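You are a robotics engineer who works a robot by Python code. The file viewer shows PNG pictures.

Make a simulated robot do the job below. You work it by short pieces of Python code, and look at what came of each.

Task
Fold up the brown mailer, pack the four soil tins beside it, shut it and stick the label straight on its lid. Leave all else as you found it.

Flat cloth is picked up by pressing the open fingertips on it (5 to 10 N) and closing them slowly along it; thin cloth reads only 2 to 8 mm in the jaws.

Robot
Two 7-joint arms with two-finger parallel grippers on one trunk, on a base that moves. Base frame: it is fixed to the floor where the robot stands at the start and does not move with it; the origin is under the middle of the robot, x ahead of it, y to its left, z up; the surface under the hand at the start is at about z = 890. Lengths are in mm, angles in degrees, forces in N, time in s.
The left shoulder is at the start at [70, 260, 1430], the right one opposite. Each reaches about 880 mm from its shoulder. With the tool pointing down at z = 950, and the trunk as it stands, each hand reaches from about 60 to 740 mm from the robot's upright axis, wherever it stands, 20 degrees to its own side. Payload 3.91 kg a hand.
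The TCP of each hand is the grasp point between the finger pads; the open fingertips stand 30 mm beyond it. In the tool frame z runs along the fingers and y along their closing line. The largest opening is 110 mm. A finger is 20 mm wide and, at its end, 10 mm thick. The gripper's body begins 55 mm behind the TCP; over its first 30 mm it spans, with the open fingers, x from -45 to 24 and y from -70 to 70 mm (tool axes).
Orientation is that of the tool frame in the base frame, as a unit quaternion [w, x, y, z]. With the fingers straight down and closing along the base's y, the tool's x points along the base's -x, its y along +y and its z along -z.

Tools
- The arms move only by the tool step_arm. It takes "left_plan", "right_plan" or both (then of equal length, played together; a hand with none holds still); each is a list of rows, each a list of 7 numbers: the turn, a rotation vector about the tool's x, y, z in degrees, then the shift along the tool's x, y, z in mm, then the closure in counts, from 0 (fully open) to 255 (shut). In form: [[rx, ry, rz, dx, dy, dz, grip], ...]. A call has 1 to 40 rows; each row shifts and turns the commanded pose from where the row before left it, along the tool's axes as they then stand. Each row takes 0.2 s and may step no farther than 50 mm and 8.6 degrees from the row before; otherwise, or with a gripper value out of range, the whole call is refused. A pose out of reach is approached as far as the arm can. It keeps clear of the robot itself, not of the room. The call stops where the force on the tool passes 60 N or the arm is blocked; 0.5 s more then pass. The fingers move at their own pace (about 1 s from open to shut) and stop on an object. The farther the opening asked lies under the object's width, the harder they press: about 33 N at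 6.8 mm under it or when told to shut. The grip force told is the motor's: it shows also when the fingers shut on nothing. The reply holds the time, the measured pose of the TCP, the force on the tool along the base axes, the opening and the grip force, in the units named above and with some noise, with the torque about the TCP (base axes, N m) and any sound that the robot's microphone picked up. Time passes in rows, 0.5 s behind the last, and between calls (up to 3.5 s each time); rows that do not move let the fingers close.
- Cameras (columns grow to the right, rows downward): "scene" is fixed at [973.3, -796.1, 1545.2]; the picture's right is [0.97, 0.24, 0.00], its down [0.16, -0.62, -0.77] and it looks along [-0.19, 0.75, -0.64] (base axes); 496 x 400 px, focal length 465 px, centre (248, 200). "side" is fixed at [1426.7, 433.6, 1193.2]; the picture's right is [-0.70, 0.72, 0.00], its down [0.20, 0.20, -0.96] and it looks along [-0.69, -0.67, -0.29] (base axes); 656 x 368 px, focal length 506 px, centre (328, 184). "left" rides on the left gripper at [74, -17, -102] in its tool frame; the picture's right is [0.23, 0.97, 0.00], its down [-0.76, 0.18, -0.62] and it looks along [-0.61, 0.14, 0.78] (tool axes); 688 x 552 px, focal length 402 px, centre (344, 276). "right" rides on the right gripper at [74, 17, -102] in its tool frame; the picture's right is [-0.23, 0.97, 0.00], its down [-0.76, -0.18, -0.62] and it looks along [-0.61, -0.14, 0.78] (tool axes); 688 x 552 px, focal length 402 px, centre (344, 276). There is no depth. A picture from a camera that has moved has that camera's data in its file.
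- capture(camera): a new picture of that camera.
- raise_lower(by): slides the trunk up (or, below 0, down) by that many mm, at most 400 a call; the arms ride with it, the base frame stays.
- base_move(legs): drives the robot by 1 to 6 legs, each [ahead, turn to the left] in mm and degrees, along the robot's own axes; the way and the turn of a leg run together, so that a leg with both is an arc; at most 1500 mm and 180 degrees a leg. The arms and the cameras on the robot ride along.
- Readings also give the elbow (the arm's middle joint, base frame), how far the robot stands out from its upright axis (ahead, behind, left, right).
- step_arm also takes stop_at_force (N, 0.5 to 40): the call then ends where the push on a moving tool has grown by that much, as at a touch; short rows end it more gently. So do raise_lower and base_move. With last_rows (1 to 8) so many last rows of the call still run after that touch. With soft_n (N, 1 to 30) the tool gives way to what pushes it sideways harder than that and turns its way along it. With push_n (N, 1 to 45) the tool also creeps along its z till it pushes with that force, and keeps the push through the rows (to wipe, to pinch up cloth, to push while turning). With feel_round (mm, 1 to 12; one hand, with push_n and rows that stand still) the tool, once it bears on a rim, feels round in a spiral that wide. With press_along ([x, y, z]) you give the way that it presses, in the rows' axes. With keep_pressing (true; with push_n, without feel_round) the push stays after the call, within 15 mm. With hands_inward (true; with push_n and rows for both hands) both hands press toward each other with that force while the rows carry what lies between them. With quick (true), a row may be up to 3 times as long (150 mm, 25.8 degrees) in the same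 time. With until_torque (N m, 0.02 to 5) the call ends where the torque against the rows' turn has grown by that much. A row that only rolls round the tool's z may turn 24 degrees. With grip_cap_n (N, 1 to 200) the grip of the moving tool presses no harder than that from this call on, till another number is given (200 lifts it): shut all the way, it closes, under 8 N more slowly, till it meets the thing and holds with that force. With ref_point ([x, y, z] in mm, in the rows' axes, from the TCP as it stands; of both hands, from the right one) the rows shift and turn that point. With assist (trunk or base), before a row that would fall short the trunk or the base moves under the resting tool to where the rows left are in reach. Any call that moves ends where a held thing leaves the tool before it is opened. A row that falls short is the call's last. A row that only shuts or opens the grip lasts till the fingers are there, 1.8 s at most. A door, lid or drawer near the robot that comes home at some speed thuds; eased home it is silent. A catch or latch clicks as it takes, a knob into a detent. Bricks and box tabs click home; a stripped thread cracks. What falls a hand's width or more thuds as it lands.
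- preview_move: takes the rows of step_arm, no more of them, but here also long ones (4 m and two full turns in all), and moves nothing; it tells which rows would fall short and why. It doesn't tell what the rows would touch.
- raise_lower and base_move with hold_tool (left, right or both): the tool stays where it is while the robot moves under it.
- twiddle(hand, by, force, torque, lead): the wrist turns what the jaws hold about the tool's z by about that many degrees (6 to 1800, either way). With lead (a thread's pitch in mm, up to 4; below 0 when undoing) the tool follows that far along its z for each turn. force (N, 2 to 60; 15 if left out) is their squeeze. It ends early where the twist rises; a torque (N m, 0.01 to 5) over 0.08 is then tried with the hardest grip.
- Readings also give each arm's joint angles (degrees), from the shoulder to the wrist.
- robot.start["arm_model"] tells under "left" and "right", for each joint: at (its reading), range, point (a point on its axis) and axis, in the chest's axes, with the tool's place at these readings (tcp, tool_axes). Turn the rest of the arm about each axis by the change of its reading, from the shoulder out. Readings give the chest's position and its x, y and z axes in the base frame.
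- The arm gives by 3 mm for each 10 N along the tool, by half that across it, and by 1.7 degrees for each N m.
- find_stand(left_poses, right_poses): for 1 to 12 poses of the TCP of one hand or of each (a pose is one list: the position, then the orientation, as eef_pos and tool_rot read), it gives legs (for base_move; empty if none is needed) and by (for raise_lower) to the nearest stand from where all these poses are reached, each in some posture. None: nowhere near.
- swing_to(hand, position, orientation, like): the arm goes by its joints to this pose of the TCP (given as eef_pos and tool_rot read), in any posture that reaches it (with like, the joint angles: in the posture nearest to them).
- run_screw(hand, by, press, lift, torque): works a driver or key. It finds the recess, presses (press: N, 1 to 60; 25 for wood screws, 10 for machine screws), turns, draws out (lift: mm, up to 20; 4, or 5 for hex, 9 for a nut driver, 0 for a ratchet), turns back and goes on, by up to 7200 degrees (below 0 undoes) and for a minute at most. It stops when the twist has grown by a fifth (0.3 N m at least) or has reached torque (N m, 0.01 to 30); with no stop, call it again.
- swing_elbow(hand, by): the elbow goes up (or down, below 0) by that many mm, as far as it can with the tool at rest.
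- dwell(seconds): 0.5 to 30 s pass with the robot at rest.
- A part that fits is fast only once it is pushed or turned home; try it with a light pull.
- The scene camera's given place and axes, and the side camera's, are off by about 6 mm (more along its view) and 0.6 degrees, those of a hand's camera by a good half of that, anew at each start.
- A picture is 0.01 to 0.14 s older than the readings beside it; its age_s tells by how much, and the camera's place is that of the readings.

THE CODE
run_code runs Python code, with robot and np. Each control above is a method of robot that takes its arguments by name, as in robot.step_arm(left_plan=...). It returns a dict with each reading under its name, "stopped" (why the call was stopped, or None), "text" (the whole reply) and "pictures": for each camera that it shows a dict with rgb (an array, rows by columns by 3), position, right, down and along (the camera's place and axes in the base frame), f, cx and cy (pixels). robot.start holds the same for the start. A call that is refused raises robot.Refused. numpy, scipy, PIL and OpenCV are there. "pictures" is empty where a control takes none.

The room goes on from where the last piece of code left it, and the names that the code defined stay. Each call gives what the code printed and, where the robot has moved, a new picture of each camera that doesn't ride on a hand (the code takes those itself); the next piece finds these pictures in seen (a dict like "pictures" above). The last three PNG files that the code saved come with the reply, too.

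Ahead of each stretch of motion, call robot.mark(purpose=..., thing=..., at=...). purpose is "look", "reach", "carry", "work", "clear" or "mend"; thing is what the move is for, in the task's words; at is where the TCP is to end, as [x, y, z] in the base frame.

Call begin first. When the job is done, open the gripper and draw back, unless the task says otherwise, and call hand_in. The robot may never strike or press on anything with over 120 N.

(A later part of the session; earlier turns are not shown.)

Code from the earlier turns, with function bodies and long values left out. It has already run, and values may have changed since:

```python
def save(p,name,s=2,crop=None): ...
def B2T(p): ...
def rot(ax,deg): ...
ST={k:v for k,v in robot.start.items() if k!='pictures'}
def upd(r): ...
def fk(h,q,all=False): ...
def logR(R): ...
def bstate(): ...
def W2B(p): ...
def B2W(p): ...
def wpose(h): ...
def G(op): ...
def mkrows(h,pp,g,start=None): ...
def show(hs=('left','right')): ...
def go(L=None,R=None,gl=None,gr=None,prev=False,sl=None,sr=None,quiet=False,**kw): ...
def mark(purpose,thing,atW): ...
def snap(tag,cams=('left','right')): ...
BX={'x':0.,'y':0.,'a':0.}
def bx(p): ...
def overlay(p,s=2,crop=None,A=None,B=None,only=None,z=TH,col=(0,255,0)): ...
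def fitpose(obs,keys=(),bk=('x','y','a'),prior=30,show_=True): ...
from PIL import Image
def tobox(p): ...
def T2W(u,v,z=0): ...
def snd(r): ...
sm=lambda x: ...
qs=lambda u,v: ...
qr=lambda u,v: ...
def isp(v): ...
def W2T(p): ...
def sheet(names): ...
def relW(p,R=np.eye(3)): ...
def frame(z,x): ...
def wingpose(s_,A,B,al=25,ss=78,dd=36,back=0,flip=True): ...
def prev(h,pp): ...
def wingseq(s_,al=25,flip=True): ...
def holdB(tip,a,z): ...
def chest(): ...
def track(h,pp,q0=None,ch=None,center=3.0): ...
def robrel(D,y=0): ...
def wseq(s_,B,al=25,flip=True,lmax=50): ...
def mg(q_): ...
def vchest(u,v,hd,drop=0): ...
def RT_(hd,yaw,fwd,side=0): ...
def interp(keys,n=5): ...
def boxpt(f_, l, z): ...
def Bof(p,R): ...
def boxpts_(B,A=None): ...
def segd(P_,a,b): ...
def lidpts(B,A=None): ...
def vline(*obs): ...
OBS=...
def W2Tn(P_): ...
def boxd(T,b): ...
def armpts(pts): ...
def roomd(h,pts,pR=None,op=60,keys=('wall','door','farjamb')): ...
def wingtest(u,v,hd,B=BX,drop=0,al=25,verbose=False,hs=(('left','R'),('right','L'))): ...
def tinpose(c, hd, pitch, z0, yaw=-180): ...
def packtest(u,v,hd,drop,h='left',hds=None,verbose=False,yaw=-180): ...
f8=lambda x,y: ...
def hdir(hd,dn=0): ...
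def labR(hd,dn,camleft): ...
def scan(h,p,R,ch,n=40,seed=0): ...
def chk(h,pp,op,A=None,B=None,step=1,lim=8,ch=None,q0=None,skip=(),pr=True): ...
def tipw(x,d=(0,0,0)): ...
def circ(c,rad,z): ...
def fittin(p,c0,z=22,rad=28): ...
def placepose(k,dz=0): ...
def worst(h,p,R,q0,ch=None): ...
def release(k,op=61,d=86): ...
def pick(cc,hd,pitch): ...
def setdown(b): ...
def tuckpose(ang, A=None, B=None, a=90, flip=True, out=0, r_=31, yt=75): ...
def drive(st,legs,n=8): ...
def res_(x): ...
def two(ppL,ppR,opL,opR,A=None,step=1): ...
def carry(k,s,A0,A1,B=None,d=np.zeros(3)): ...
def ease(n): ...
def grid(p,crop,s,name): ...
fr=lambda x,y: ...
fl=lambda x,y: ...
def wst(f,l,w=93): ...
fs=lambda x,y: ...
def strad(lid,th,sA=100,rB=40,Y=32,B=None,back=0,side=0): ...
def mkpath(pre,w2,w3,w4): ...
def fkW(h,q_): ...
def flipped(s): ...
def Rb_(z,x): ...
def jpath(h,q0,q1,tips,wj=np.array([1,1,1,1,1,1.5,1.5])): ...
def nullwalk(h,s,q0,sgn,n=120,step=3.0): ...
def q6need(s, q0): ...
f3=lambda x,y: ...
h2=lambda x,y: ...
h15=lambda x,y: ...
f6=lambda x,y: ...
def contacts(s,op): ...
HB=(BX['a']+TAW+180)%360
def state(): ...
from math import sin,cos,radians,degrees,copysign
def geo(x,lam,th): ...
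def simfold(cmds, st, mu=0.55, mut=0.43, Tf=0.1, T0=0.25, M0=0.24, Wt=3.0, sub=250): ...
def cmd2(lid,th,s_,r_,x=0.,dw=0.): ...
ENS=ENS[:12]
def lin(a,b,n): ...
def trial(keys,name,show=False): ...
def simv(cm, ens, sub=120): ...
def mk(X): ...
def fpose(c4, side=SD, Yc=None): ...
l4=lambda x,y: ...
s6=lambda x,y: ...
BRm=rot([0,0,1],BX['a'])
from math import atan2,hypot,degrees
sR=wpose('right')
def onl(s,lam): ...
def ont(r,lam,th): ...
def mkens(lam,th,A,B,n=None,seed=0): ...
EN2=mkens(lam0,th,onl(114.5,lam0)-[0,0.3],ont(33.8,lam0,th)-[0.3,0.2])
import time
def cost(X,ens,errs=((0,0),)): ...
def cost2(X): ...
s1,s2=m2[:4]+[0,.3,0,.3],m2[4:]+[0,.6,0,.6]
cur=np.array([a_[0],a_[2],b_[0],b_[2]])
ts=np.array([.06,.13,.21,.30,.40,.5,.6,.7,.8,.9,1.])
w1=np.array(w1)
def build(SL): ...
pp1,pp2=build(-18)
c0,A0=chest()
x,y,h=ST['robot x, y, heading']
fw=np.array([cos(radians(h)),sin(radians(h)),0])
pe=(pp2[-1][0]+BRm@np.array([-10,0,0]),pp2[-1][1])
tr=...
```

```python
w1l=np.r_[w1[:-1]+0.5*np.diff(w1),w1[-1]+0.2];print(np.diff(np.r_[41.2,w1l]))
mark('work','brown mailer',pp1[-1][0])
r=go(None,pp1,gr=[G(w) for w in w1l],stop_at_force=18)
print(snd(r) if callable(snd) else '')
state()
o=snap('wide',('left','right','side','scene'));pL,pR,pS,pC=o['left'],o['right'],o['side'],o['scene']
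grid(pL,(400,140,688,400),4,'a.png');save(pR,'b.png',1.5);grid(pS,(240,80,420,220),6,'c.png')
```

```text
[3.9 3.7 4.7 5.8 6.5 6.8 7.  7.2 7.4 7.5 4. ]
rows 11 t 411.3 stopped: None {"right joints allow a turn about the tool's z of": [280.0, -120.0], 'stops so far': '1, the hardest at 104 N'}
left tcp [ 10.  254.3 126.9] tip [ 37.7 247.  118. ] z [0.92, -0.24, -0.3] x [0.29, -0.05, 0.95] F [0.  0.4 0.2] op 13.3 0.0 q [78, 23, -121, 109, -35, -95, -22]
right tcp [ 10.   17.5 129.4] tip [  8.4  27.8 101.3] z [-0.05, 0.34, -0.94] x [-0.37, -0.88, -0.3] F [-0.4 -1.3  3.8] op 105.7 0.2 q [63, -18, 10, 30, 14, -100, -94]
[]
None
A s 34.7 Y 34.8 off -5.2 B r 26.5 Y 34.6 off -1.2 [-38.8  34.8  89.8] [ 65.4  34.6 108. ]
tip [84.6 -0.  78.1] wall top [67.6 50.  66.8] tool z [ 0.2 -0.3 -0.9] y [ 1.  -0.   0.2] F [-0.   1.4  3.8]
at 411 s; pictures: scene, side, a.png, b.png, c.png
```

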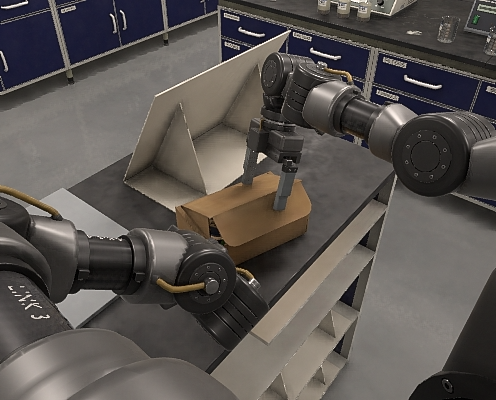

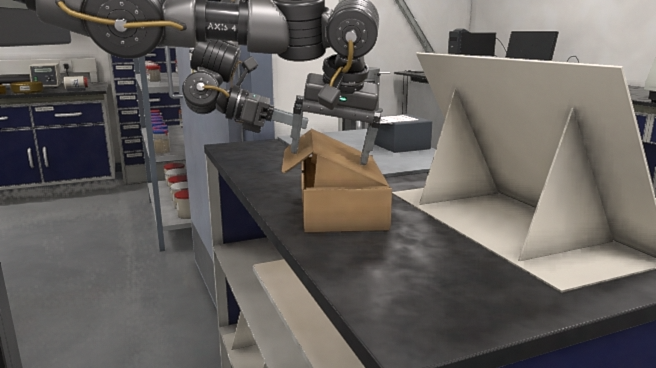

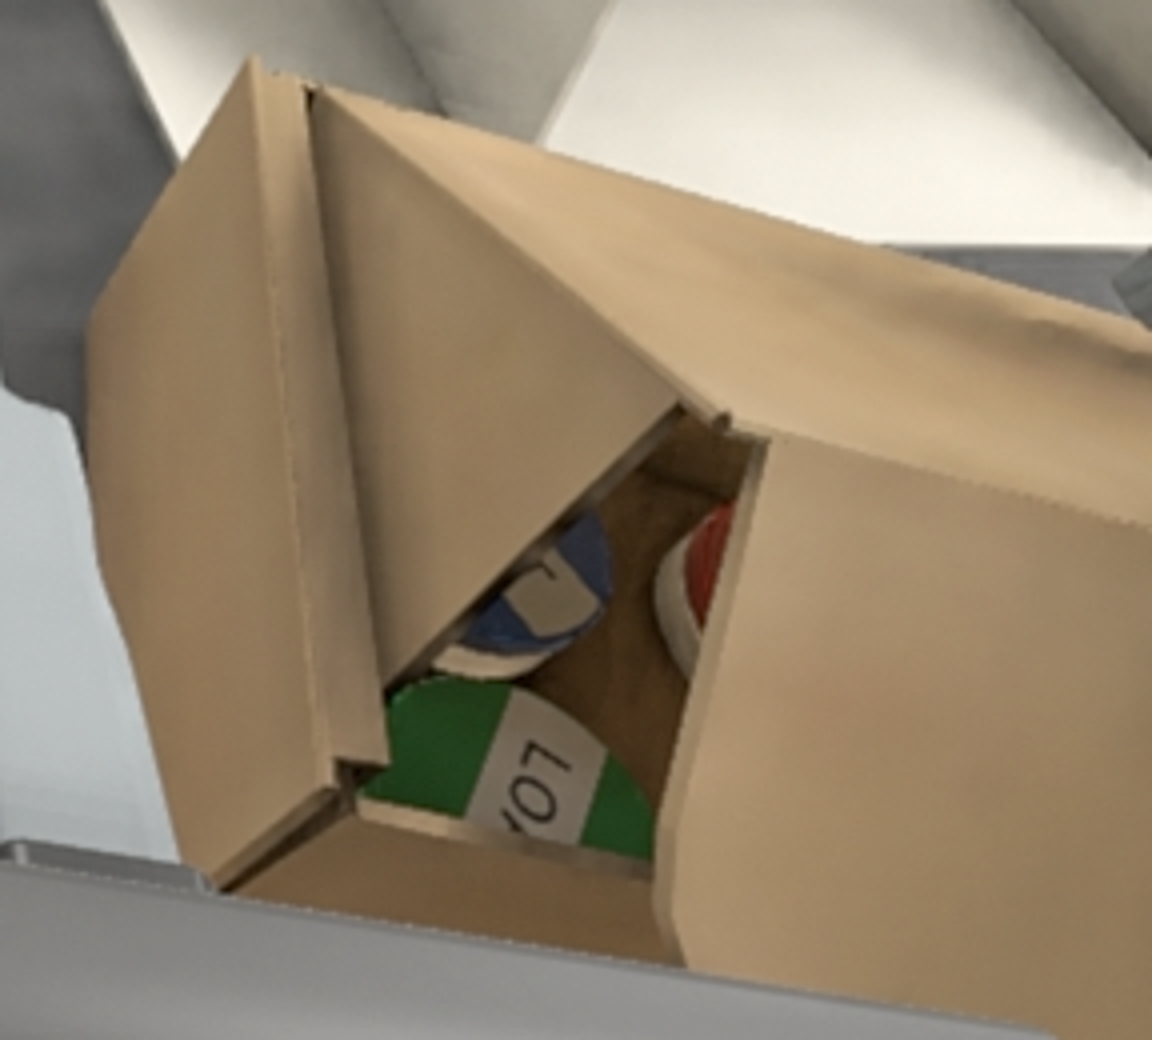

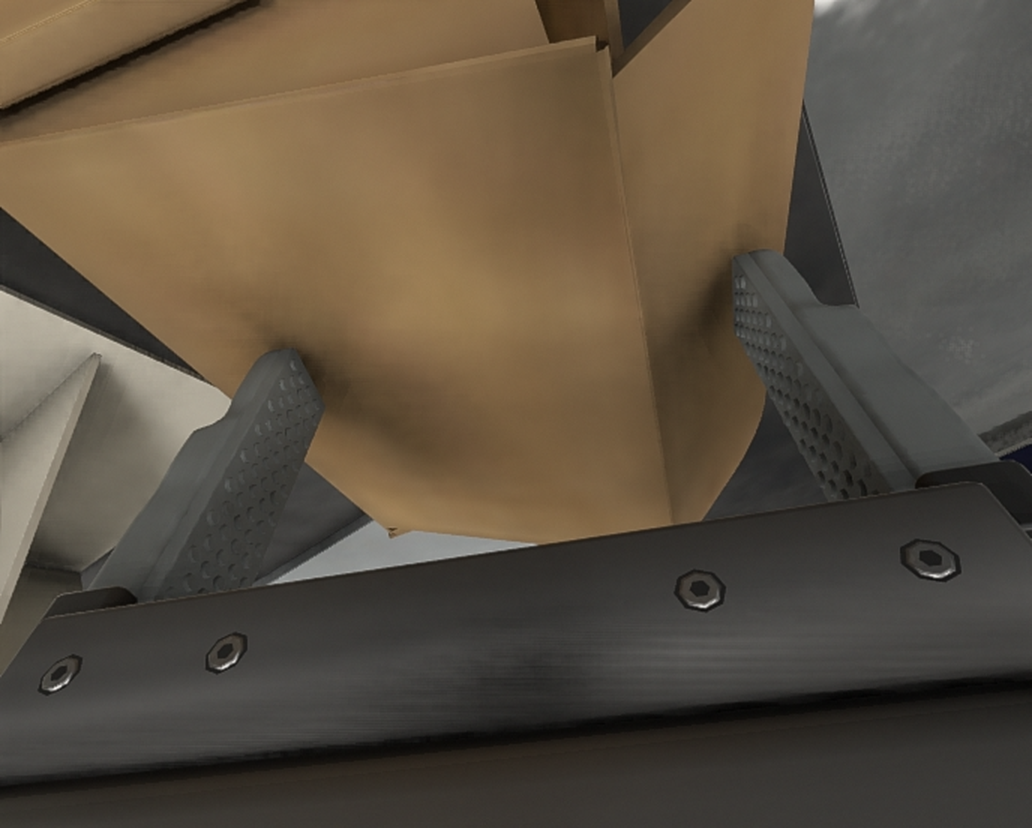

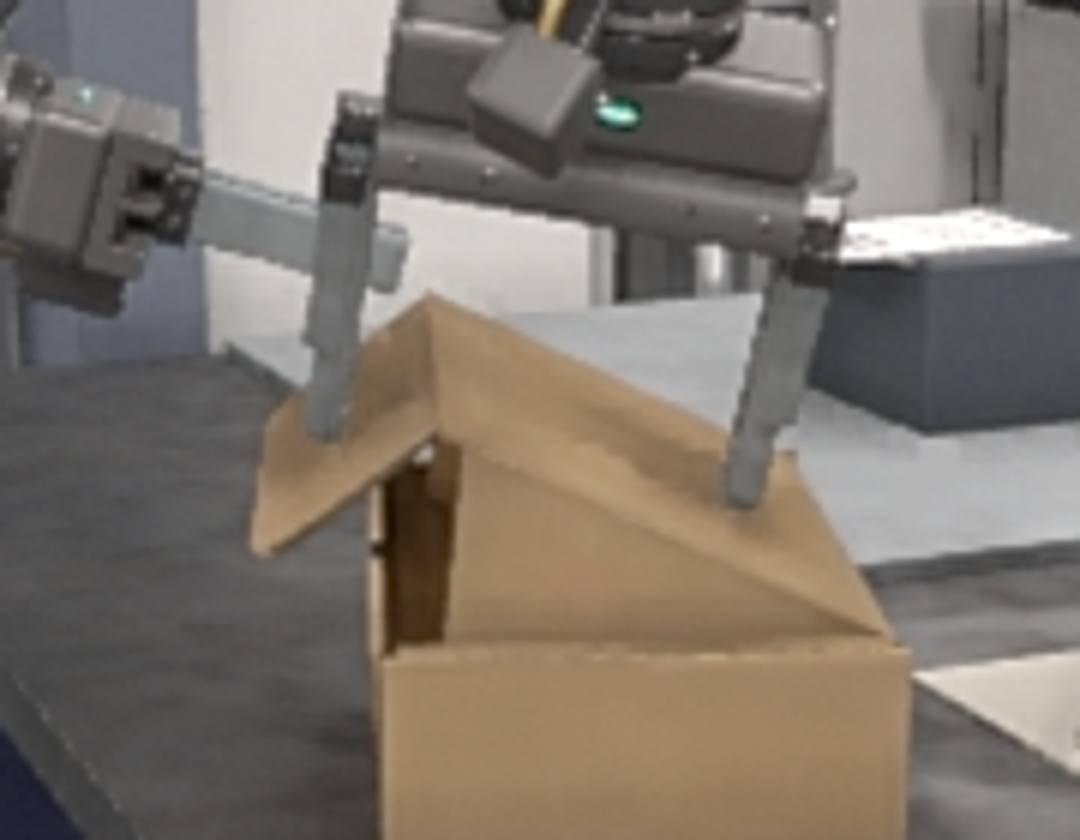

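```python
obs=[(pL,'oR',(-67.5,-175.5,0),l4(250,60)),(pL,'lid',(-264,-96.5,1.35),l4(722,420)),(pL,'F',(133.5,-105,1.35),l4(358,805)),(pL,'tuck',(-264,-92,0),l4(770,440)),
(pR,'lid',(-264,96.5,1.35),h15(597,43)),(pR,'tuck',(-264,92,0),h15(613,76)),
(pS,'oL',(67.5,175.5,0),f6(385,657)),(pS,'oL',(-67.5,175.5,0),f6(908,652)),(pS,'lid',(-264,96.5,0),f6(437,430)),(pS,'tuck',(-326,74,0),f6(250,550))]
BX_old=dict(BX)
fitpose(obs,keys=('lid','tuck'),bk=('x','y','a','z'))
print('slide',(rot([0,0,1],BX_old['a']).T@np.array([BX['x']-BX_old['x'],BX['y']-BX_old['y'],0])).round(1),BX['a']-BX_old['a'])
BRm=rot([0,0,1],BX['a']);state()
print(tobox(T2W([664,150,0])))
Image.fromarray(overlay(pC,6,crop=(150,140,330,290),only=['lid','tuck','F','oR','oL'],z=0)).save('a.png')
Image.fromarray(overlay(pR,1.5,only=['lid','tuck','F','oR','oL'],z=0)).save('b.png')
Image.fromarray(overlay(pS,6,crop=(240,100,420,240),only=['lid','tuck','F','oR','oL'],z=0)).save('c.png')
```

```text
pose {'x': 39.7, 'y': 45.5, 'a': 162.7, 'z': -1.6, 'lid': 65.8, 'tuck': 60.2}
res [3.9 1.  0.6 0.2 1.3 1.7 0.7 0.4 1.4 0.5]
slide [-10.8  -1.6   0. ] 1.98809376597589
A s 45.0 Y 37.3 off -1.7 B r 29.2 Y 33.5 off -2.4 [-26.6  37.3  89.8] [ 77.4  33.5 108. ]
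tip [102.7   0.   86.9] wall top [67.6 50.  67.3] tool z [ 0.1 -0.3 -0.9] y [ 1.  -0.   0.2] F [0.  1.4 3.8]
Traceback (most recent call last):
  File "code260", line 8, in <module>
    print(tobox(T2W([664,150,0])))
                ~~~^^^^^^^^^^^^^
TypeError: T2W() missing 1 required positional argument: 'v'
at 411 s; pictures: none, as the robot has not moved
```

```python
print(tobox(T2W(664,150)))
Image.fromarray(overlay(pC,6,crop=(150,140,330,290),only=['lid','tuck','F','oR','oL'],z=0)).save('a.png')
Image.fromarray(overlay(pR,1.5,only=['lid','tuck','F','oR','oL'],z=0)).save('b.png')
Image.fromarray(overlay(pS,6,crop=(240,100,420,240),only=['lid','tuck','F','oR','oL'],z=0)).save('c.png')
```

```text
[-99.2 -85.4   0. ]
at 411 s; pictures: a.png, b.png, c.png
```

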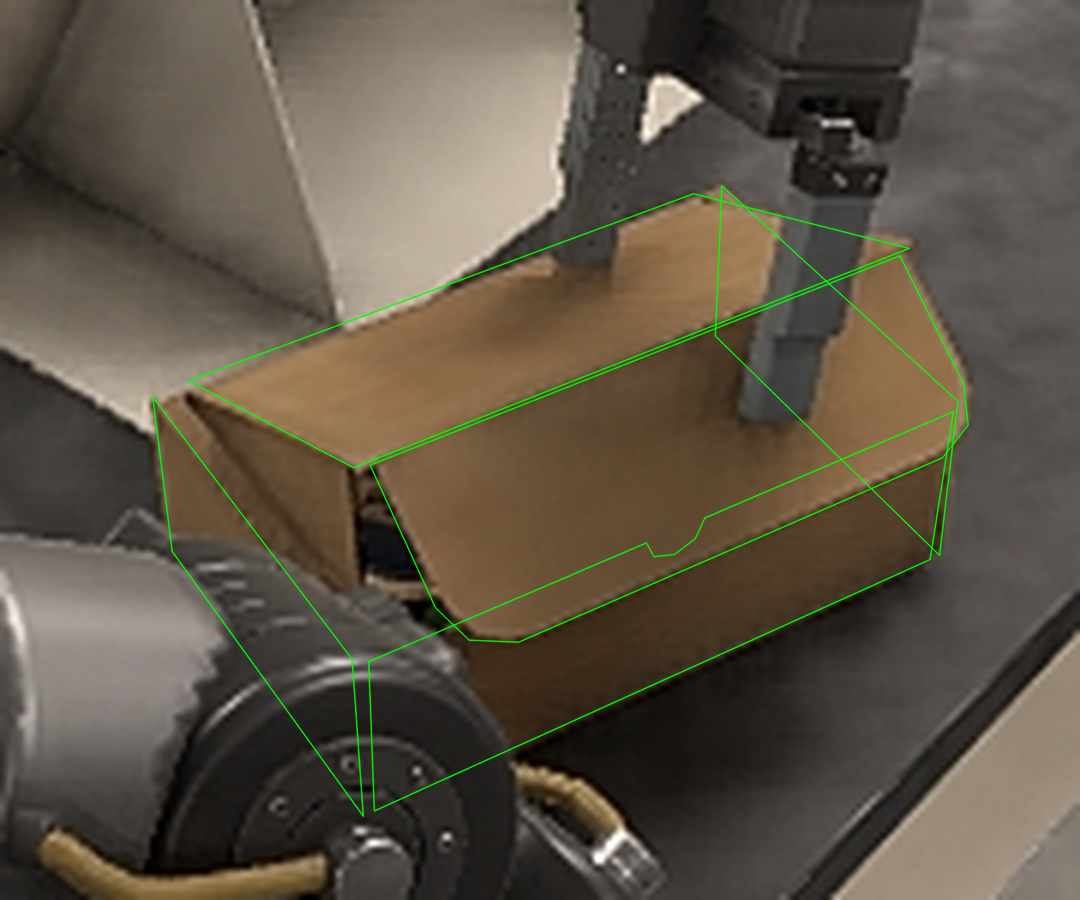

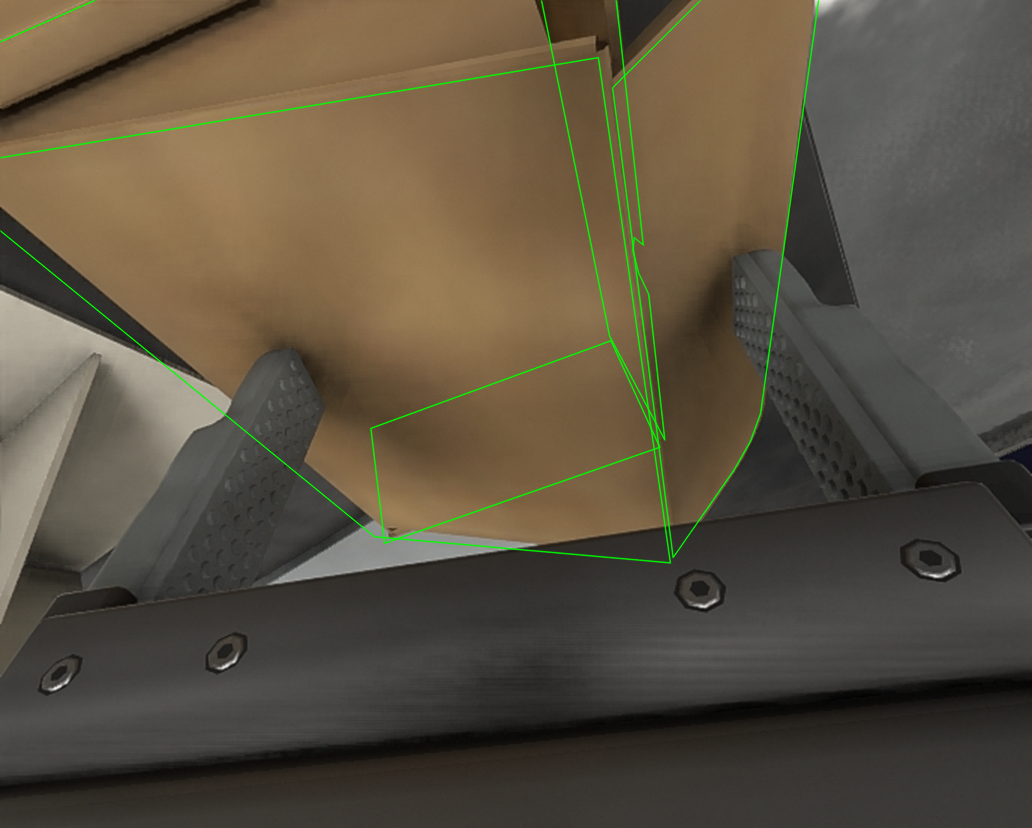

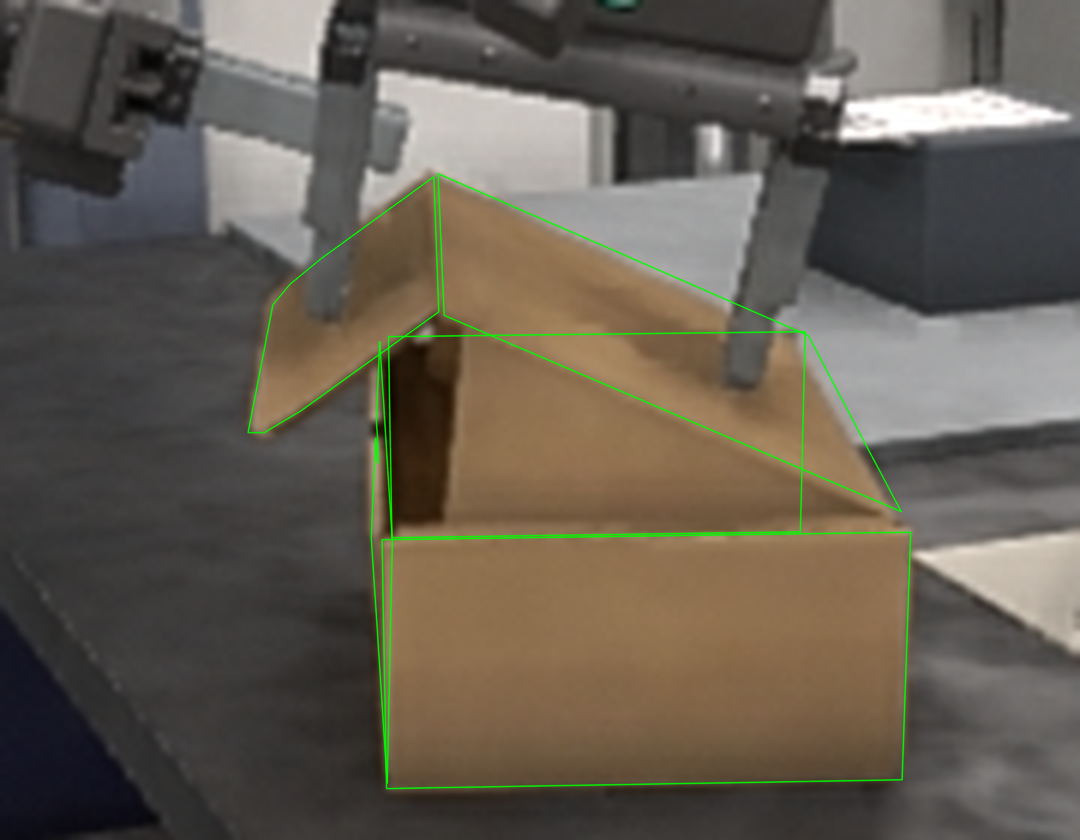

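```python
rng=np.random.default_rng(3)
def rndens(n):
    out=[]
    for i in range(n):
        p=dict(mu=rng.uniform(.25,1.2),mut=rng.uniform(.25,.5),Tf=rng.uniform(0,.08),T0=rng.uniform(.1,.3),M0=rng.uniform(.15,.35),Wt=rng.uniform(2,3.2))
        s=dict(EN2[0][2]);s.update(fA=1.,fB=-1.,fT=1.5,fL=0.);out.append((0,p,s))
    return out
E3=rndens(500)
base=[cur+(s1-cur)*t for t in ts];wb=np.array([np.hypot(c[2]-c[0],c[3]-c[1]) for c in base])
var=[];lab=[]
for lag in (0,0.7,1.5):
    for ez in (-1.5,0,1.5):
        wl=np.interp(np.arange(1,14)-lag,np.arange(12),np.r_[41.2,w1l]);rows=[]
        for i in range(13):
            c=base[min(i,10)];mid=(c[:2]+c[2:])/2+[0,ez*min(1,(i+1)/8)];y=(c[2:]-c[:2])/wb[min(i,10)];rows.append(np.r_[mid-y*wl[i]/2,mid+y*wl[i]/2])
        var.append(rows);lab.append((lag,ez))
t0=time.time();lg,_=simv(np.array(var),E3,100);print(time.time()-t0)
f=lg[:,:,-1];err=((f[...,0]+12.2)/1.5)**2+((f[...,1]-24.4)/1.)**2+((f[...,2]-60.2)/2.5)**2+((f[...,7]-0.3)/1.0)**2+((f[...,8]-3.6)/.8)**2
ix=np.dstack(np.unravel_index(np.argsort(err.ravel())[:20],err.shape))[0]
for a,b in ix: print(err[a,b].round(1),lab[a],{k:round(v,2) for k,v in E3[b][1].items()},f[a,b])
```

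```text
2.1186952590942383
0.4 (1.5, 0) {'mu': 0.97, 'mut': 0.38, 'Tf': 0.07, 'T0': 0.24, 'M0': 0.22, 'Wt': 2.65} [-12.4  25.   60.2  44.1  31.    1.4   1.4   0.5   3.5 102.8  88.8]
0.4 (1.5, 0) {'mu': 0.99, 'mut': 0.39, 'Tf': 0.06, 'T0': 0.25, 'M0': 0.23, 'Wt': 2.51} [-12.7  24.9  59.6  44.4  31.    1.5   1.3   0.6   3.6 103.2  89. ]
0.5 (1.5, 0) {'mu': 0.62, 'mut': 0.31, 'Tf': 0.07, 'T0': 0.26, 'M0': 0.28, 'Wt': 2.11} [-12.3  25.   60.5  43.9  31.1   1.2   1.8   0.4   3.4 102.6  88.7]
0.6 (1.5, 0) {'mu': 0.74, 'mut': 0.29, 'Tf': 0.04, 'T0': 0.27, 'M0': 0.26, 'Wt': 3.16} [-12.9  24.8  59.   44.5  31.    1.5   1.5   0.4   3.5 103.6  89.2]
0.8 (1.5, -1.5) {'mu': 0.6, 'mut': 0.3, 'Tf': 0.07, 'T0': 0.26, 'M0': 0.28, 'Wt': 2.64} [-11.6  23.9  59.6  42.7  29.    1.8   1.8   0.5   4.  103.5  86.1]
0.8 (1.5, 0) {'mu': 0.84, 'mut': 0.29, 'Tf': 0.0, 'T0': 0.26, 'M0': 0.19, 'Wt': 3.04} [-12.1  25.1  61.1  43.8  31.1   1.5   1.2   0.6   3.4 102.2  88.4]
0.9 (1.5, 0) {'mu': 0.6, 'mut': 0.3, 'Tf': 0.07, 'T0': 0.26, 'M0': 0.28, 'Wt': 2.64} [-12.   25.1  61.1  43.6  31.    1.    1.9   0.4   3.2 102.2  88.4]
0.9 (1.5, 0) {'mu': 0.94, 'mut': 0.41, 'Tf': 0.06, 'T0': 0.27, 'M0': 0.29, 'Wt': 3.03} [-12.9  24.6  58.7  44.4  30.7   0.9   1.6   0.2   3.1 103.8  88.9]
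1.0 (1.5, -1.5) {'mu': 0.6, 'mut': 0.3, 'Tf': 0.02, 'T0': 0.28, 'M0': 0.25, 'Wt': 2.17} [-11.   24.1  61.1  42.2  29.    1.7   1.7   0.6   3.8 102.5  85.4]
1.0 (1.5, -1.5) {'mu': 0.73, 'mut': 0.27, 'Tf': 0.01, 'T0': 0.23, 'M0': 0.19, 'Wt': 2.5} [-11.6  23.7  59.2  42.8  28.8   2.    1.1   0.7   3.6 103.9  85.9]
1.0 (1.5, 0) {'mu': 0.71, 'mut': 0.27, 'Tf': 0.04, 'T0': 0.28, 'M0': 0.26, 'Wt': 2.89} [-13.1  24.8  58.9  44.7  31.3   1.9   1.5   0.5   3.9 103.6  89.5]
1.0 (1.5, 0) {'mu': 1.02, 'mut': 0.29, 'Tf': 0.03, 'T0': 0.22, 'M0': 0.16, 'Wt': 3.0} [-12.8  24.8  59.2  44.7  31.2   2.1   0.9   0.9   3.8 103.5  89.3]
1.0 (1.5, -1.5) {'mu': 0.5, 'mut': 0.27, 'Tf': 0.07, 'T0': 0.23, 'M0': 0.3, 'Wt': 2.81} [-11.6  23.6  59.   42.7  28.6   1.4   1.8   0.5   3.5 104.   85.8]
1.0 (1.5, -1.5) {'mu': 0.52, 'mut': 0.28, 'Tf': 0.05, 'T0': 0.29, 'M0': 0.28, 'Wt': 2.17} [-11.1  24.2  60.9  42.3  29.2   1.8   1.9   0.5   4.1 102.6  85.7]
1.1 (1.5, -1.5) {'mu': 0.7, 'mut': 0.35, 'Tf': 0.08, 'T0': 0.28, 'M0': 0.29, 'Wt': 3.07} [-11.2  24.1  60.7  42.4  29.1   1.6   2.    0.6   4.1 102.8  85.8]
1.1 (1.5, -1.5) {'mu': 0.56, 'mut': 0.32, 'Tf': 0.08, 'T0': 0.26, 'M0': 0.3, 'Wt': 2.71} [-10.9  24.1  61.1  42.1  28.9   1.3   2.1   0.6   3.7 102.5  85.3]
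1.1 (1.5, 0) {'mu': 0.82, 'mut': 0.38, 'Tf': 0.07, 'T0': 0.24, 'M0': 0.28, 'Wt': 2.72} [-12.3  24.8  60.1  43.7  30.6   0.6   1.7   0.2   2.8 102.9  88.3]
1.2 (1.5, 0) {'mu': 0.5, 'mut': 0.27, 'Tf': 0.07, 'T0': 0.23, 'M0': 0.3, 'Wt': 2.81} [-12.1  24.8  60.4  43.6  30.7   0.7   1.9   0.4   2.8 102.7  88.2]
1.2 (1.5, -1.5) {'mu': 0.62, 'mut': 0.31, 'Tf': 0.07, 'T0': 0.26, 'M0': 0.28, 'Wt': 2.11} [-11.9  23.8  59.   43.1  29.1   2.1   1.7   0.6   4.2 103.9  86.4]
1.3 (1.5, -1.5) {'mu': 1.03, 'mut': 0.43, 'Tf': 0.05, 'T0': 0.25, 'M0': 0.2, 'Wt': 2.21} [-11.4  23.9  60.   42.8  29.    1.9   1.2   0.9   4.1 103.3  85.9]
at 411 s; pictures: none, as the robot has not moved
```

```python
c0,A0=chest()
pts=B2W(fk('left',np.array(ST['left_joint angles']),True)[2]@A0.T+c0);print(W2Tn(pts).round())
P_,r_=armpts(pts);P2=B2W(W2B(P_)+fw*35) if False else P_+ (B2W(fw*35+W2B(np.zeros(3))))
print({k:int((boxd(W2Tn(P2),OBS[k])-r_).min()) for k in OBS})
print({k:ST[k] for k in ST if 'stands' in k or 'out' in k})
sR=wpose('right')
for d in (25,35,45):
    tr=track('right',[sR]*4+[fpose(c,-18)[0] for c in ([-28,86,55,102],[-30,85,40,98],[-40,85,30,98])],ch=(c0+fw*d,A0));print(d,[(t[0].round(),round(t[1],1)) for t in tr[3:]])
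```

```text
[[1261. -249.  461.]
 [1229. -314.  461.]
 [1118. -309.  439.]
 [ 863. -273.  370.]
 [ 944.  -90.  248.]
 [ 980.  -68.  183.]
 [ 929.  -52.  167.]]
{'wall': 108, 'door': 252, 'farjamb': 550, 'block': 310, 'stand': 270}
{'stands out': [758.0, 284.0, 457.0, 332.0], "left joints allow a turn about the tool's z of": [200.0, -210.0], "right joints allow a turn about the tool's z of": [280.0, -120.0], 'right hand out of reach, approached as far as the arm can': 'row 16 (row 16: joint 6 at its end (1 is at the shoulder); short by 11.0 mm and 8.0 degrees)'}
25 [(array([  55.,  -19.,    5.,   47.,   12., -109.,  -91.]), 0.0), (array([  60.,  -18.,   10.,   36.,    7., -105.,  -89.]), 0.0), (array([  62.,  -17.,   12.,   30.,    0., -101.,  -84.]), 0.0), (array([ 70., -15.,  15.,  14.,  -4., -92., -80.]), 0.1)]
35 [(array([  52.,  -19.,    2.,   51.,   17., -112.,  -94.]), 0.0), (array([  57.,  -19.,    6.,   41.,   13., -108.,  -94.]), 0.0), (array([  59.,  -18.,    8.,   37.,    9., -105.,  -91.]), 0.0), (array([  62.,  -18.,   12.,   30.,    3., -101.,  -86.]), 0.0)]
45 [(array([  50.,  -19.,   -0.,   55.,   19., -114.,  -95.]), 0.0), (array([  54.,  -19.,    4.,   47.,   16., -111.,  -95.]), 0.0), (array([  56.,  -19.,    6.,   43.,   13., -108.,  -93.]), 0.0), (array([  59.,  -19.,    9.,   37.,    9., -105.,  -90.]), 0.0)]
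at 411 s; pictures: none, as the robot has not moved
```

```python
mark('work','brown mailer',sR[0])
r=upd(robot.base_move(legs=[[35,0]],hold_tool='right'));print(r['stopped'],bstate());show()
print('tool moved',(BRm.T@(wpose('right')[0]-sR[0])).round(1),np.degrees(logR(sR[1].T@wpose('right')[1])))
state()
o=snap('wide2',('left','right','side','scene'));pL,pR,pS,pC=o['left'],o['right'],o['side'],o['scene']
Image.fromarray(overlay(pL,4,crop=(400,160,688,440),only=['lid','tuck','F','oR'],z=0)).save('a.png')
Image.fromarray(overlay(pR,1.5,only=['lid','tuck'],z=0)).save('b.png')
Image.fromarray(overlay(pS,6,crop=(240,100,420,240),only=['lid','tuck','F','oL'],z=0)).save('c.png')
```

```text
None (np.float64(1371.4), np.float64(-96.5), 153.9)
left tcp [ 42.6 239.5 126.4] tip [ 70.3 232.1 117.5] z [0.92, -0.24, -0.3] x [0.29, -0.05, 0.95] F [-0.3 -0.1  0.5] op 13.3 0.0 q [78, 23, -121, 109, -35, -95, -22]
right tcp [ 10.7  18.5 127.8] tip [ 9.2 28.7 99.6] z [-0.05, 0.34, -0.94] x [-0.36, -0.88, -0.3] F [-0.4 -0.5  2.6] op 105.7 0.3 q [52, -19, 2, 51, 17, -112, -94]
tool moved [-0.4 -1.1 -1.6] [ 0.1  0.1 -0.1]
A s 43.9 Y 36.1 off -0.6 B r 29.8 Y 32.5 off -0.7 [-27.2  36.1  88.3] [ 76.9  32.5 106.3]
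tip [102.7   0.   86.9] wall top [67.6 50.  67.3] tool z [ 0.1 -0.3 -0.9] y [ 1.  -0.   0.2] F [0.2 0.6 2.6]
at 413 s; pictures: scene, side, a.png, b.png, c.png
```

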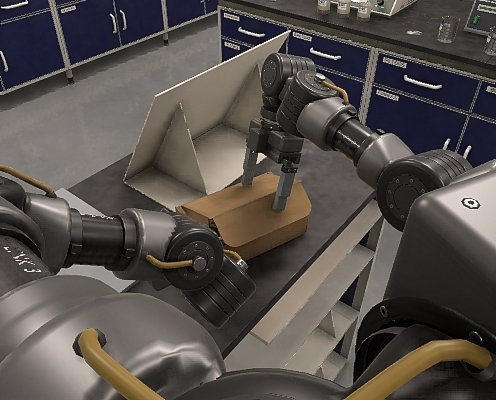

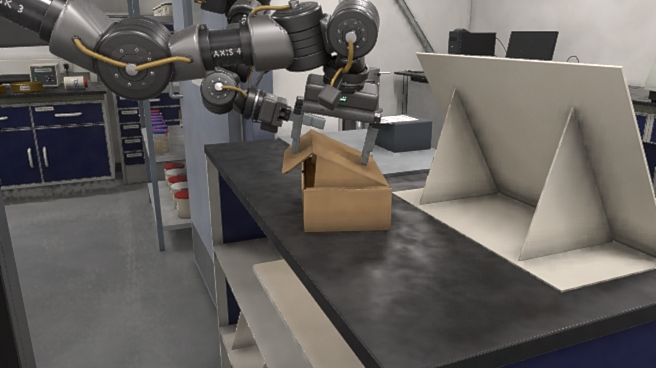

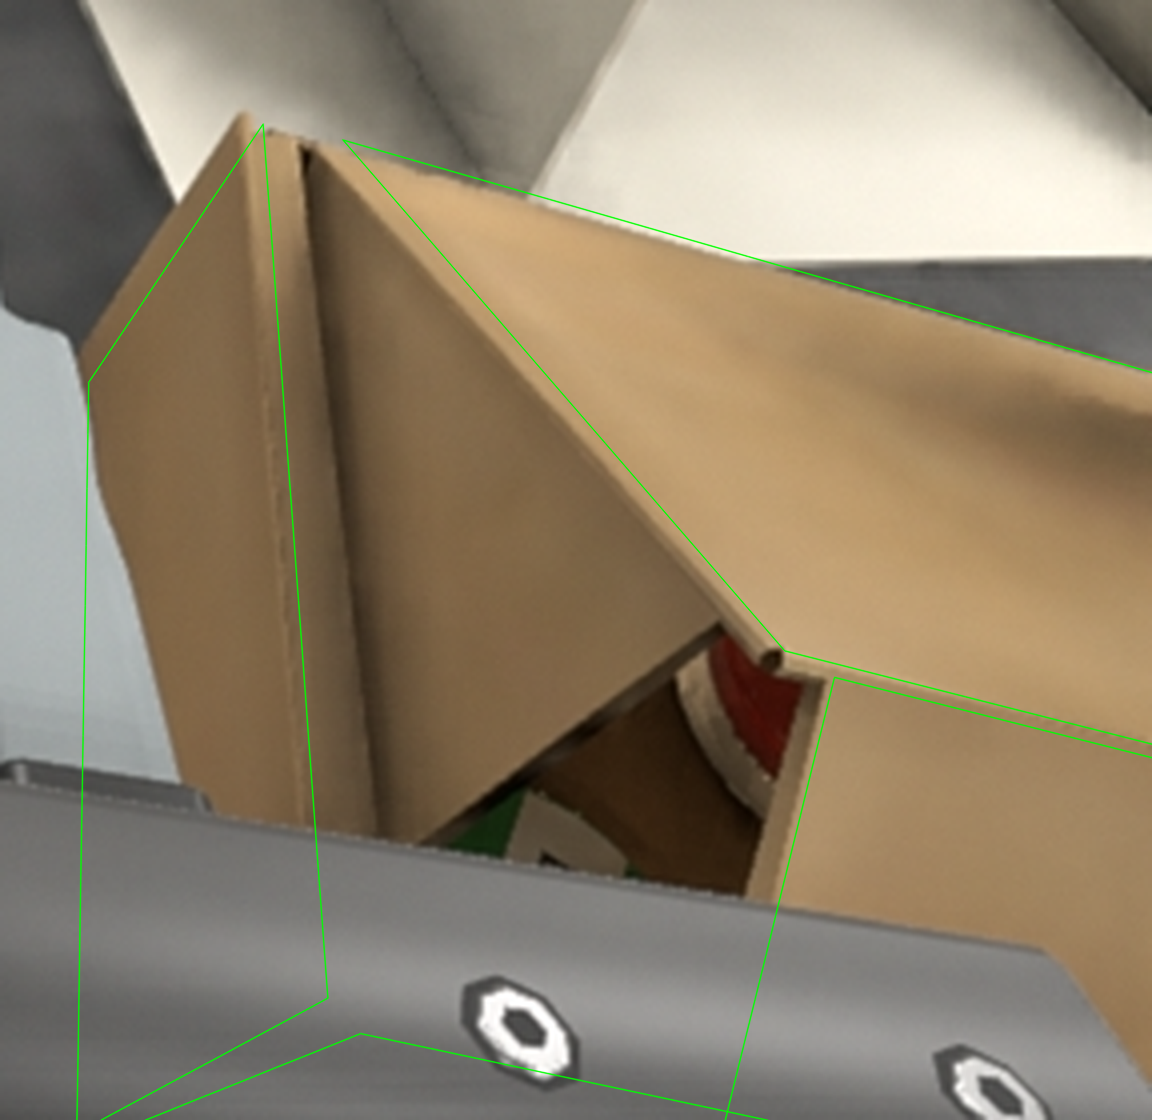

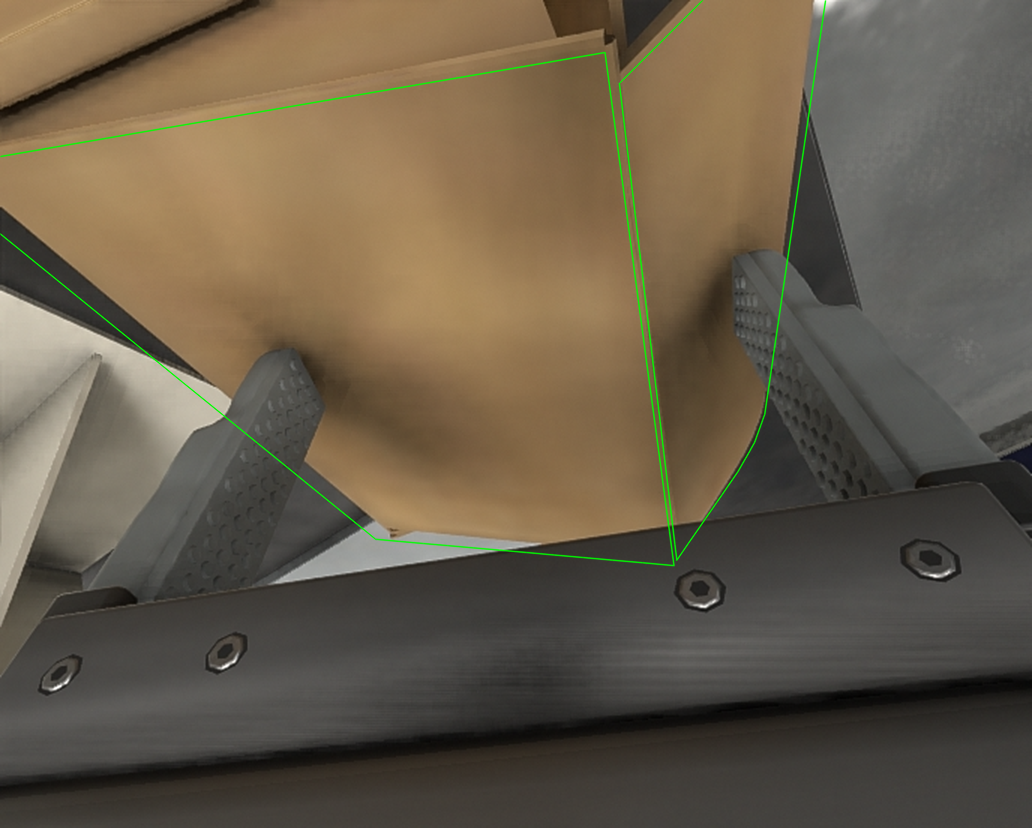

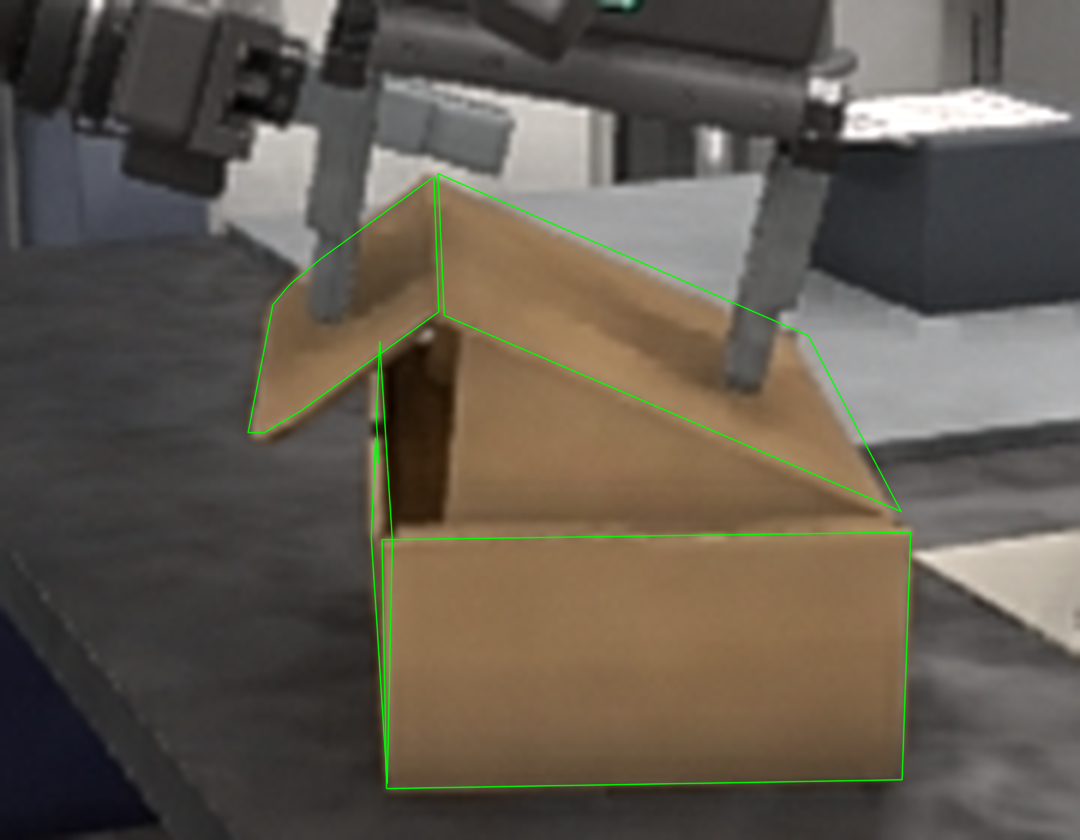

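```python
seenp=[];PAR=[]
for a,b in ix:
    if b not in seenp: seenp.append(b);PAR.append(E3[b][1])
PAR=PAR[:9]+[ENS[i][1] for i in (0,3,8)]
def mkens2(lam,th,A,B,pre=0.5):
    out=[]
    for p in PAR:
        s=dict(ENS[0][2]);s.update(x=0.,lam=lam,th=th,dx=0.1,dz=1.0,dw=0.2,fA=0.,fB=0.,fT=0.3,fL=0.,lmin=max(61.,90-degrees(lam)))
        Ac=np.array(A)-[0.1,1.0];Bc=np.array(B)-[0.1,1.0];d=Bc-Ac;w=np.linalg.norm(d);c=(Ac+Bc)/2
        s['cmd']=(c[0],c[1],degrees(atan2(-d[1],d[0])),w-0.2);out.append((0,p,s))
    return out
lam0=radians(23.7);th0=radians(60.)
Aq,Bq=onl(43.3,lam0)-[0,.15],ont(29.5,lam0,th0)-[.1,.1];print(Aq,Bq)
EN4=mkens2(lam0,th0,Aq,Bq);P00=np.r_[Aq,Bq]-[.1,1,.1,1];NS=(4,4)
def cost3(X):
    tot=0
    for e in ((0,1.5),(0,-1.5),(2,0)):
        cm=mk(X);n=cm.shape[1];cm=cm+np.array([e[0],e[1],e[0],e[1]])*np.minimum(1,np.arange(1,n+1)/4)[None,:,None]
        lg,_=simv(cm,EN4,70);tipX,tipZ=lg[...,9],lg[...,10]
        c=np.maximum(0,tipX[:,:,-1]-59)**2*0.3+np.maximum(0,52-tipX[:,:,-1])**2*0.05
        low=np.where(tipX>62,np.maximum(0,73-tipZ),0);c+=(low**2).max(-1)*1.5
        c+=np.abs(lg[...,0]).max(-1)*0.7+np.maximum(0,lg[...,5].max(-1)-20)**2*0.2+np.maximum(0,lg[...,1].max(-1)-34)**2*0.5+np.maximum(0,18-lg[...,4].min(-1))**2
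        tot=tot+c.mean(1)
    Xr=X.reshape(len(X),-1,4);w=np.hypot(Xr[...,2]-Xr[...,0],Xr[...,3]-Xr[...,1]);tl=np.degrees(np.arctan2(Xr[:,1,3]-Xr[:,1,1],Xr[:,1,2]-Xr[:,1,0]))
    return tot/3+np.maximum(0,tl-10)**2*3+np.maximum(0,w[:,0]-92)**2*3+np.maximum(0,w[:,1]-w[:,0]+13.2)**2*3
m=np.array([-29,88,61,105, -30,87,48,100.]);S=np.eye(8)*6;t0=time.time()
for it in range(25):
    X=rng.multivariate_normal(m,S,110);X[0]=m;c=cost3(X);el=X[np.argsort(c)[:18]];d=el-m;S=0.45*S+0.55*(d.T@d/len(el))+0.02*np.eye(8);m=el.mean(0)
    if time.time()-t0>45: break
print(it,c[0],m);m3=m.copy()
cm=mk(m3[None]);lg,P0=simv(cm,EN4)
for j in range(cm.shape[1]): print(j,cm[0,j],lg[0,:,j].mean(0),'|',lg[0,:,j,9].min().round(),lg[0,:,j,9].max().round(),lg[0,:,j,10].min().round())
print(lg[0,:,-1])
```

```text
[-26.9  88.3] [ 77.1 105.4]
24 37.84955958785741 [-35.1  90.8  56.3 100.3 -66.1  93.    3.2 105.3]
0 [-29.   88.2  71.8 103.4] [ -2.6  23.9  64.3  44.5  29.2   1.5   3.    2.    2.6 100.5  82.2] | 100.0 101.0 82.0
1 [-31.   89.1  66.6 102.3] [-6.  24.2 68.5 46.2 29.2  1.5  3.4  2.2  2.6 97.4 79.6] | 96.0 99.0 79.0
2 [-33.1  89.9  61.4 101.3] [-9.8 24.3 72.2 48.1 29.2  1.5  3.7  2.3  2.7 94.6 77.2] | 92.0 96.0 77.0
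3 [-35.1  90.8  56.3 100.3] [-13.7  24.4  75.3  50.2  29.2   1.5   4.    2.4   2.7  92.1  75.1] | 89.0 94.0 74.0
4 [-42.9  91.4  43.  101.5] [-21.3  25.8  83.4  50.6  28.1   5.5   6.6   3.1   4.5  84.9  74. ] | 81.0 90.0 72.0
5 [-50.6  91.9  29.7 102.8] [-28.5  27.6  93.3  50.8  27.5   8.6   8.4   3.6   6.6  75.5  73.5] | 70.0 84.0 70.0
6 [-58.4  92.4  16.5 104. ] [-35.6  29.3 103.6  51.   27.4  10.7  10.    4.3   8.5  64.9  73.6] | 59.0 77.0 68.0
7 [-66.1  93.    3.2 105.3] [-42.6  30.7 114.6  50.9  27.5  11.8  10.9   4.8   9.8  53.2  74.5] | 47.0 66.0 68.0
8 [-66.1  93.    3.2 105.3] [-42.8  30.7 115.8  50.8  27.5  11.3   9.2   4.2   9.7  51.9  74.3] | 46.0 64.0 68.0
[[-40.4  31.7 120.3  49.1  29.4   9.8   7.5   4.7   9.5  47.1  75.9]
 [-40.5  31.7 120.1  49.1  29.4   9.9   7.7   4.8   9.6  47.3  76. ]
 [-43.4  30.7 114.9  51.1  27.4  12.6  10.4   3.7   9.9  53.   74.2]
 [-41.7  31.8 117.5  50.   29.3  12.3   9.    4.1  10.9  50.1  76.4]
 [-43.6  30.5 114.6  51.2  27.1  12.5  10.6   3.7   9.8  53.3  73.9]
 [-40.6  31.7 120.9  48.9  29.4   9.3   6.4   3.6   9.3  46.4  75.9]
 [-41.   31.9 117.5  49.9  29.4  11.7  10.    5.7  10.9  50.   76.5]
 [-42.   31.4 117.6  50.1  28.6  11.3   8.6   3.7  10.2  50.   75.5]
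 [-41.   31.7 120.2  49.2  29.4  10.4   6.6   3.3   9.7  47.2  76. ]
 [-49.1  26.9 104.9  55.6  21.1  11.   10.4   3.6   7.7  63.8  67.9]
 [-43.1  30.7 114.4  51.1  27.5  12.8  11.5   4.8  10.1  53.5  74.4]
 [-47.7  27.9 106.9  54.5  22.6  11.7  11.7   4.2   8.6  61.7  69.6]]
at 413 s; pictures: none, as the robot has not moved
```

```python
NS=(3,4,4)
def unp(Z):
    # stage: Ax,Az,tilt ; widths fixed but the last
    out=[]
    for j,w in enumerate((105.4,91.8,None)):
        w=Z[:,9] if w is None else w;a=np.radians(Z[:,3*j+2]);out+=[Z[:,3*j],Z[:,3*j+1],Z[:,3*j]+w*np.cos(a),Z[:,3*j+1]+w*np.sin(a)]
    return np.stack(out,1)
def cost4(Z):
    X=unp(Z);tot=0
    for e in ((0,1.2),(0,-1.2)):
        cm=mk(X);n=cm.shape[1];cm=cm+np.array([e[0],e[1],e[0],e[1]])*np.minimum(1,np.arange(1,n+1)/4)[None,:,None]
        lg,_=simv(cm,EN4,60);tipX,tipZ=lg[...,9],lg[...,10]
        c=np.maximum(0,tipX[:,:,-1]-59)**2*0.3+np.maximum(0,52-tipX[:,:,-1])**2*0.05
        low=np.where(tipX>62,np.maximum(0,73-tipZ),0);c+=(low**2).max(-1)*1.0
        sl=np.abs(lg[...,0]).max(-1);c+=sl*1.0+sl**2*0.05+np.maximum(0,lg[...,5].max(-1)-22)**2*0.2+np.maximum(0,lg[...,1].max(-1)-38)**2*0.5+np.maximum(0,18-lg[...,4].min(-1))**2+np.maximum(0,lg[...,4].max(-1)-50)**2
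        tot=tot+c.mean(1)
    return tot/2+np.maximum(0,Z[:,8]-10)**2*3+np.maximum(0,Z[:,9]-78.6)**2*0.3
m=np.array([-30,93,15, -30,90,12, -30,88,10,78.]);S=np.diag([9,4,4,9,4,4,9,4,2,4.]);t0=time.time()
for it in range(30):
    X=rng.multivariate_normal(m,S,120);X[0]=m;c=cost4(X);el=X[np.argsort(c)[:20]];d=el-m;S=0.45*S+0.55*(d.T@d/len(el))+0.02*np.eye(10);m=el.mean(0)
    if time.time()-t0>50: break
print(it,c[0],m);m4=m.copy()
cm=mk(unp(m4[None]));lg,P0=simv(cm,EN4)
for j in range(cm.shape[1]): print(j,cm[0,j],lg[0,:,j].mean(0),'|',lg[0,:,j,9].min().round(),lg[0,:,j,9].max().round(),lg[0,:,j,10].min().round())
print(lg[0,:,-1])
```

```text
29 52.61369353860843 [-19.4  94.    7.6 -23.6  91.8   3.4 -28.7  93.    6.2  66.4]
0 [-24.5  89.6  79.6 105.6] [  0.   24.1  58.   46.   32.2   0.1   1.1  -0.    1.3 104.4  88.3] | 104.0 105.0 88.0
1 [-22.   91.8  82.3 106.8] [  0.   24.9  56.2  49.3  35.3   0.    0.9  -0.    1.1 105.1  92.1] | 104.0 106.0 92.0
2 [-19.4  94.   85.  107.9] [  0.   25.7  54.9  52.5  38.6   0.    0.8  -0.1   1.  105.5  95.6] | 104.0 107.0 95.0
3 [-20.5  93.5  80.8 105.2] [ -1.3  25.9  59.9  53.1  38.1   1.4   1.8   1.5   2.2 102.7  91.6] | 101.0 104.0 91.0
4 [-21.5  92.9  76.5 102.6] [-2.4 25.9 65.4 53.2 37.1  3.   2.3  1.9  3.7 99.2 87.1] | 97.0 101.0 86.0
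5 [-22.6  92.4  72.3  99.9] [-3.4 25.9 71.  53.2 36.2  4.5  3.   2.3  4.9 95.2 82.5] | 92.0 98.0 81.0
6 [-23.6  91.8  68.   97.2] [-4.5 25.8 76.7 53.2 35.6  5.9  3.8  2.7  5.9 90.7 78.2] | 88.0 94.0 76.0
7 [-24.9  92.1  60.4  98. ] [-6.2 26.2 84.1 53.6 32.4  7.9  5.5  2.5  6.2 84.2 74.6] | 80.0 89.0 72.0
8 [-26.2  92.4  52.7  98.7] [-7.7 27.3 93.3 53.9 30.9 11.6  7.5  2.2  7.8 75.5 72.7] | 70.0 84.0 68.0
9 [-27.4  92.7  45.   99.5] [ -8.7  28.7 103.9  54.2  30.4  15.    9.2   2.4   9.9  64.7  72.2] | 59.0 78.0 65.0
10 [-28.7  93.   37.4 100.2] [ -9.4  29.8 115.4  54.3  30.3  16.4  10.    2.9  11.3  52.3  72.5] | 46.0 70.0 63.0
11 [-28.7  93.   37.4 100.2] [ -9.4  29.8 116.7  54.2  30.3  15.6   8.4   2.6  11.3  51.   72.5] | 45.0 68.0 62.0
[[ -6.6  31.7 120.6  52.6  33.2  17.    6.7   3.8  13.4  46.7  75.9]
 [ -6.2  32.1 120.7  52.5  33.7  17.4   6.7   4.1  14.1  46.5  76.7]
 [ -9.7  29.5 117.5  53.6  29.9  15.4   9.5   1.2  10.   50.2  71.6]
 [ -7.9  31.1 119.4  52.8  32.3  16.8   8.2   2.2  12.3  48.1  74.7]
 [ -9.9  29.3 117.3  53.7  29.7  15.3   9.6   1.2   9.8  50.4  71.3]
 [ -6.3  31.9 121.9  52.   33.6  15.8   5.6   2.6  13.   45.3  76.2]
 [ -6.4  32.4 119.3  52.8  34.1  18.9   8.6   4.7  15.   48.   77.4]
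 [ -8.   30.5 120.   52.6  31.6  14.8   7.8   1.8  11.1  47.5  73.6]
 [ -7.7  30.6 121.2  52.4  31.8  14.7   6.1   1.6  11.1  46.2  73.8]
 [-18.3  24.1 100.4  61.5  20.7  11.    9.7   3.4   7.1  68.2  62.4]
 [-10.1  29.2 116.2  54.1  29.5  15.9  10.7   2.1  10.1  51.7  71.2]
 [-16.   25.7 105.5  59.2  23.4  13.9  11.    2.7   8.5  63.1  65.1]]
at 413 s; pictures: none, as the robot has not moved
```

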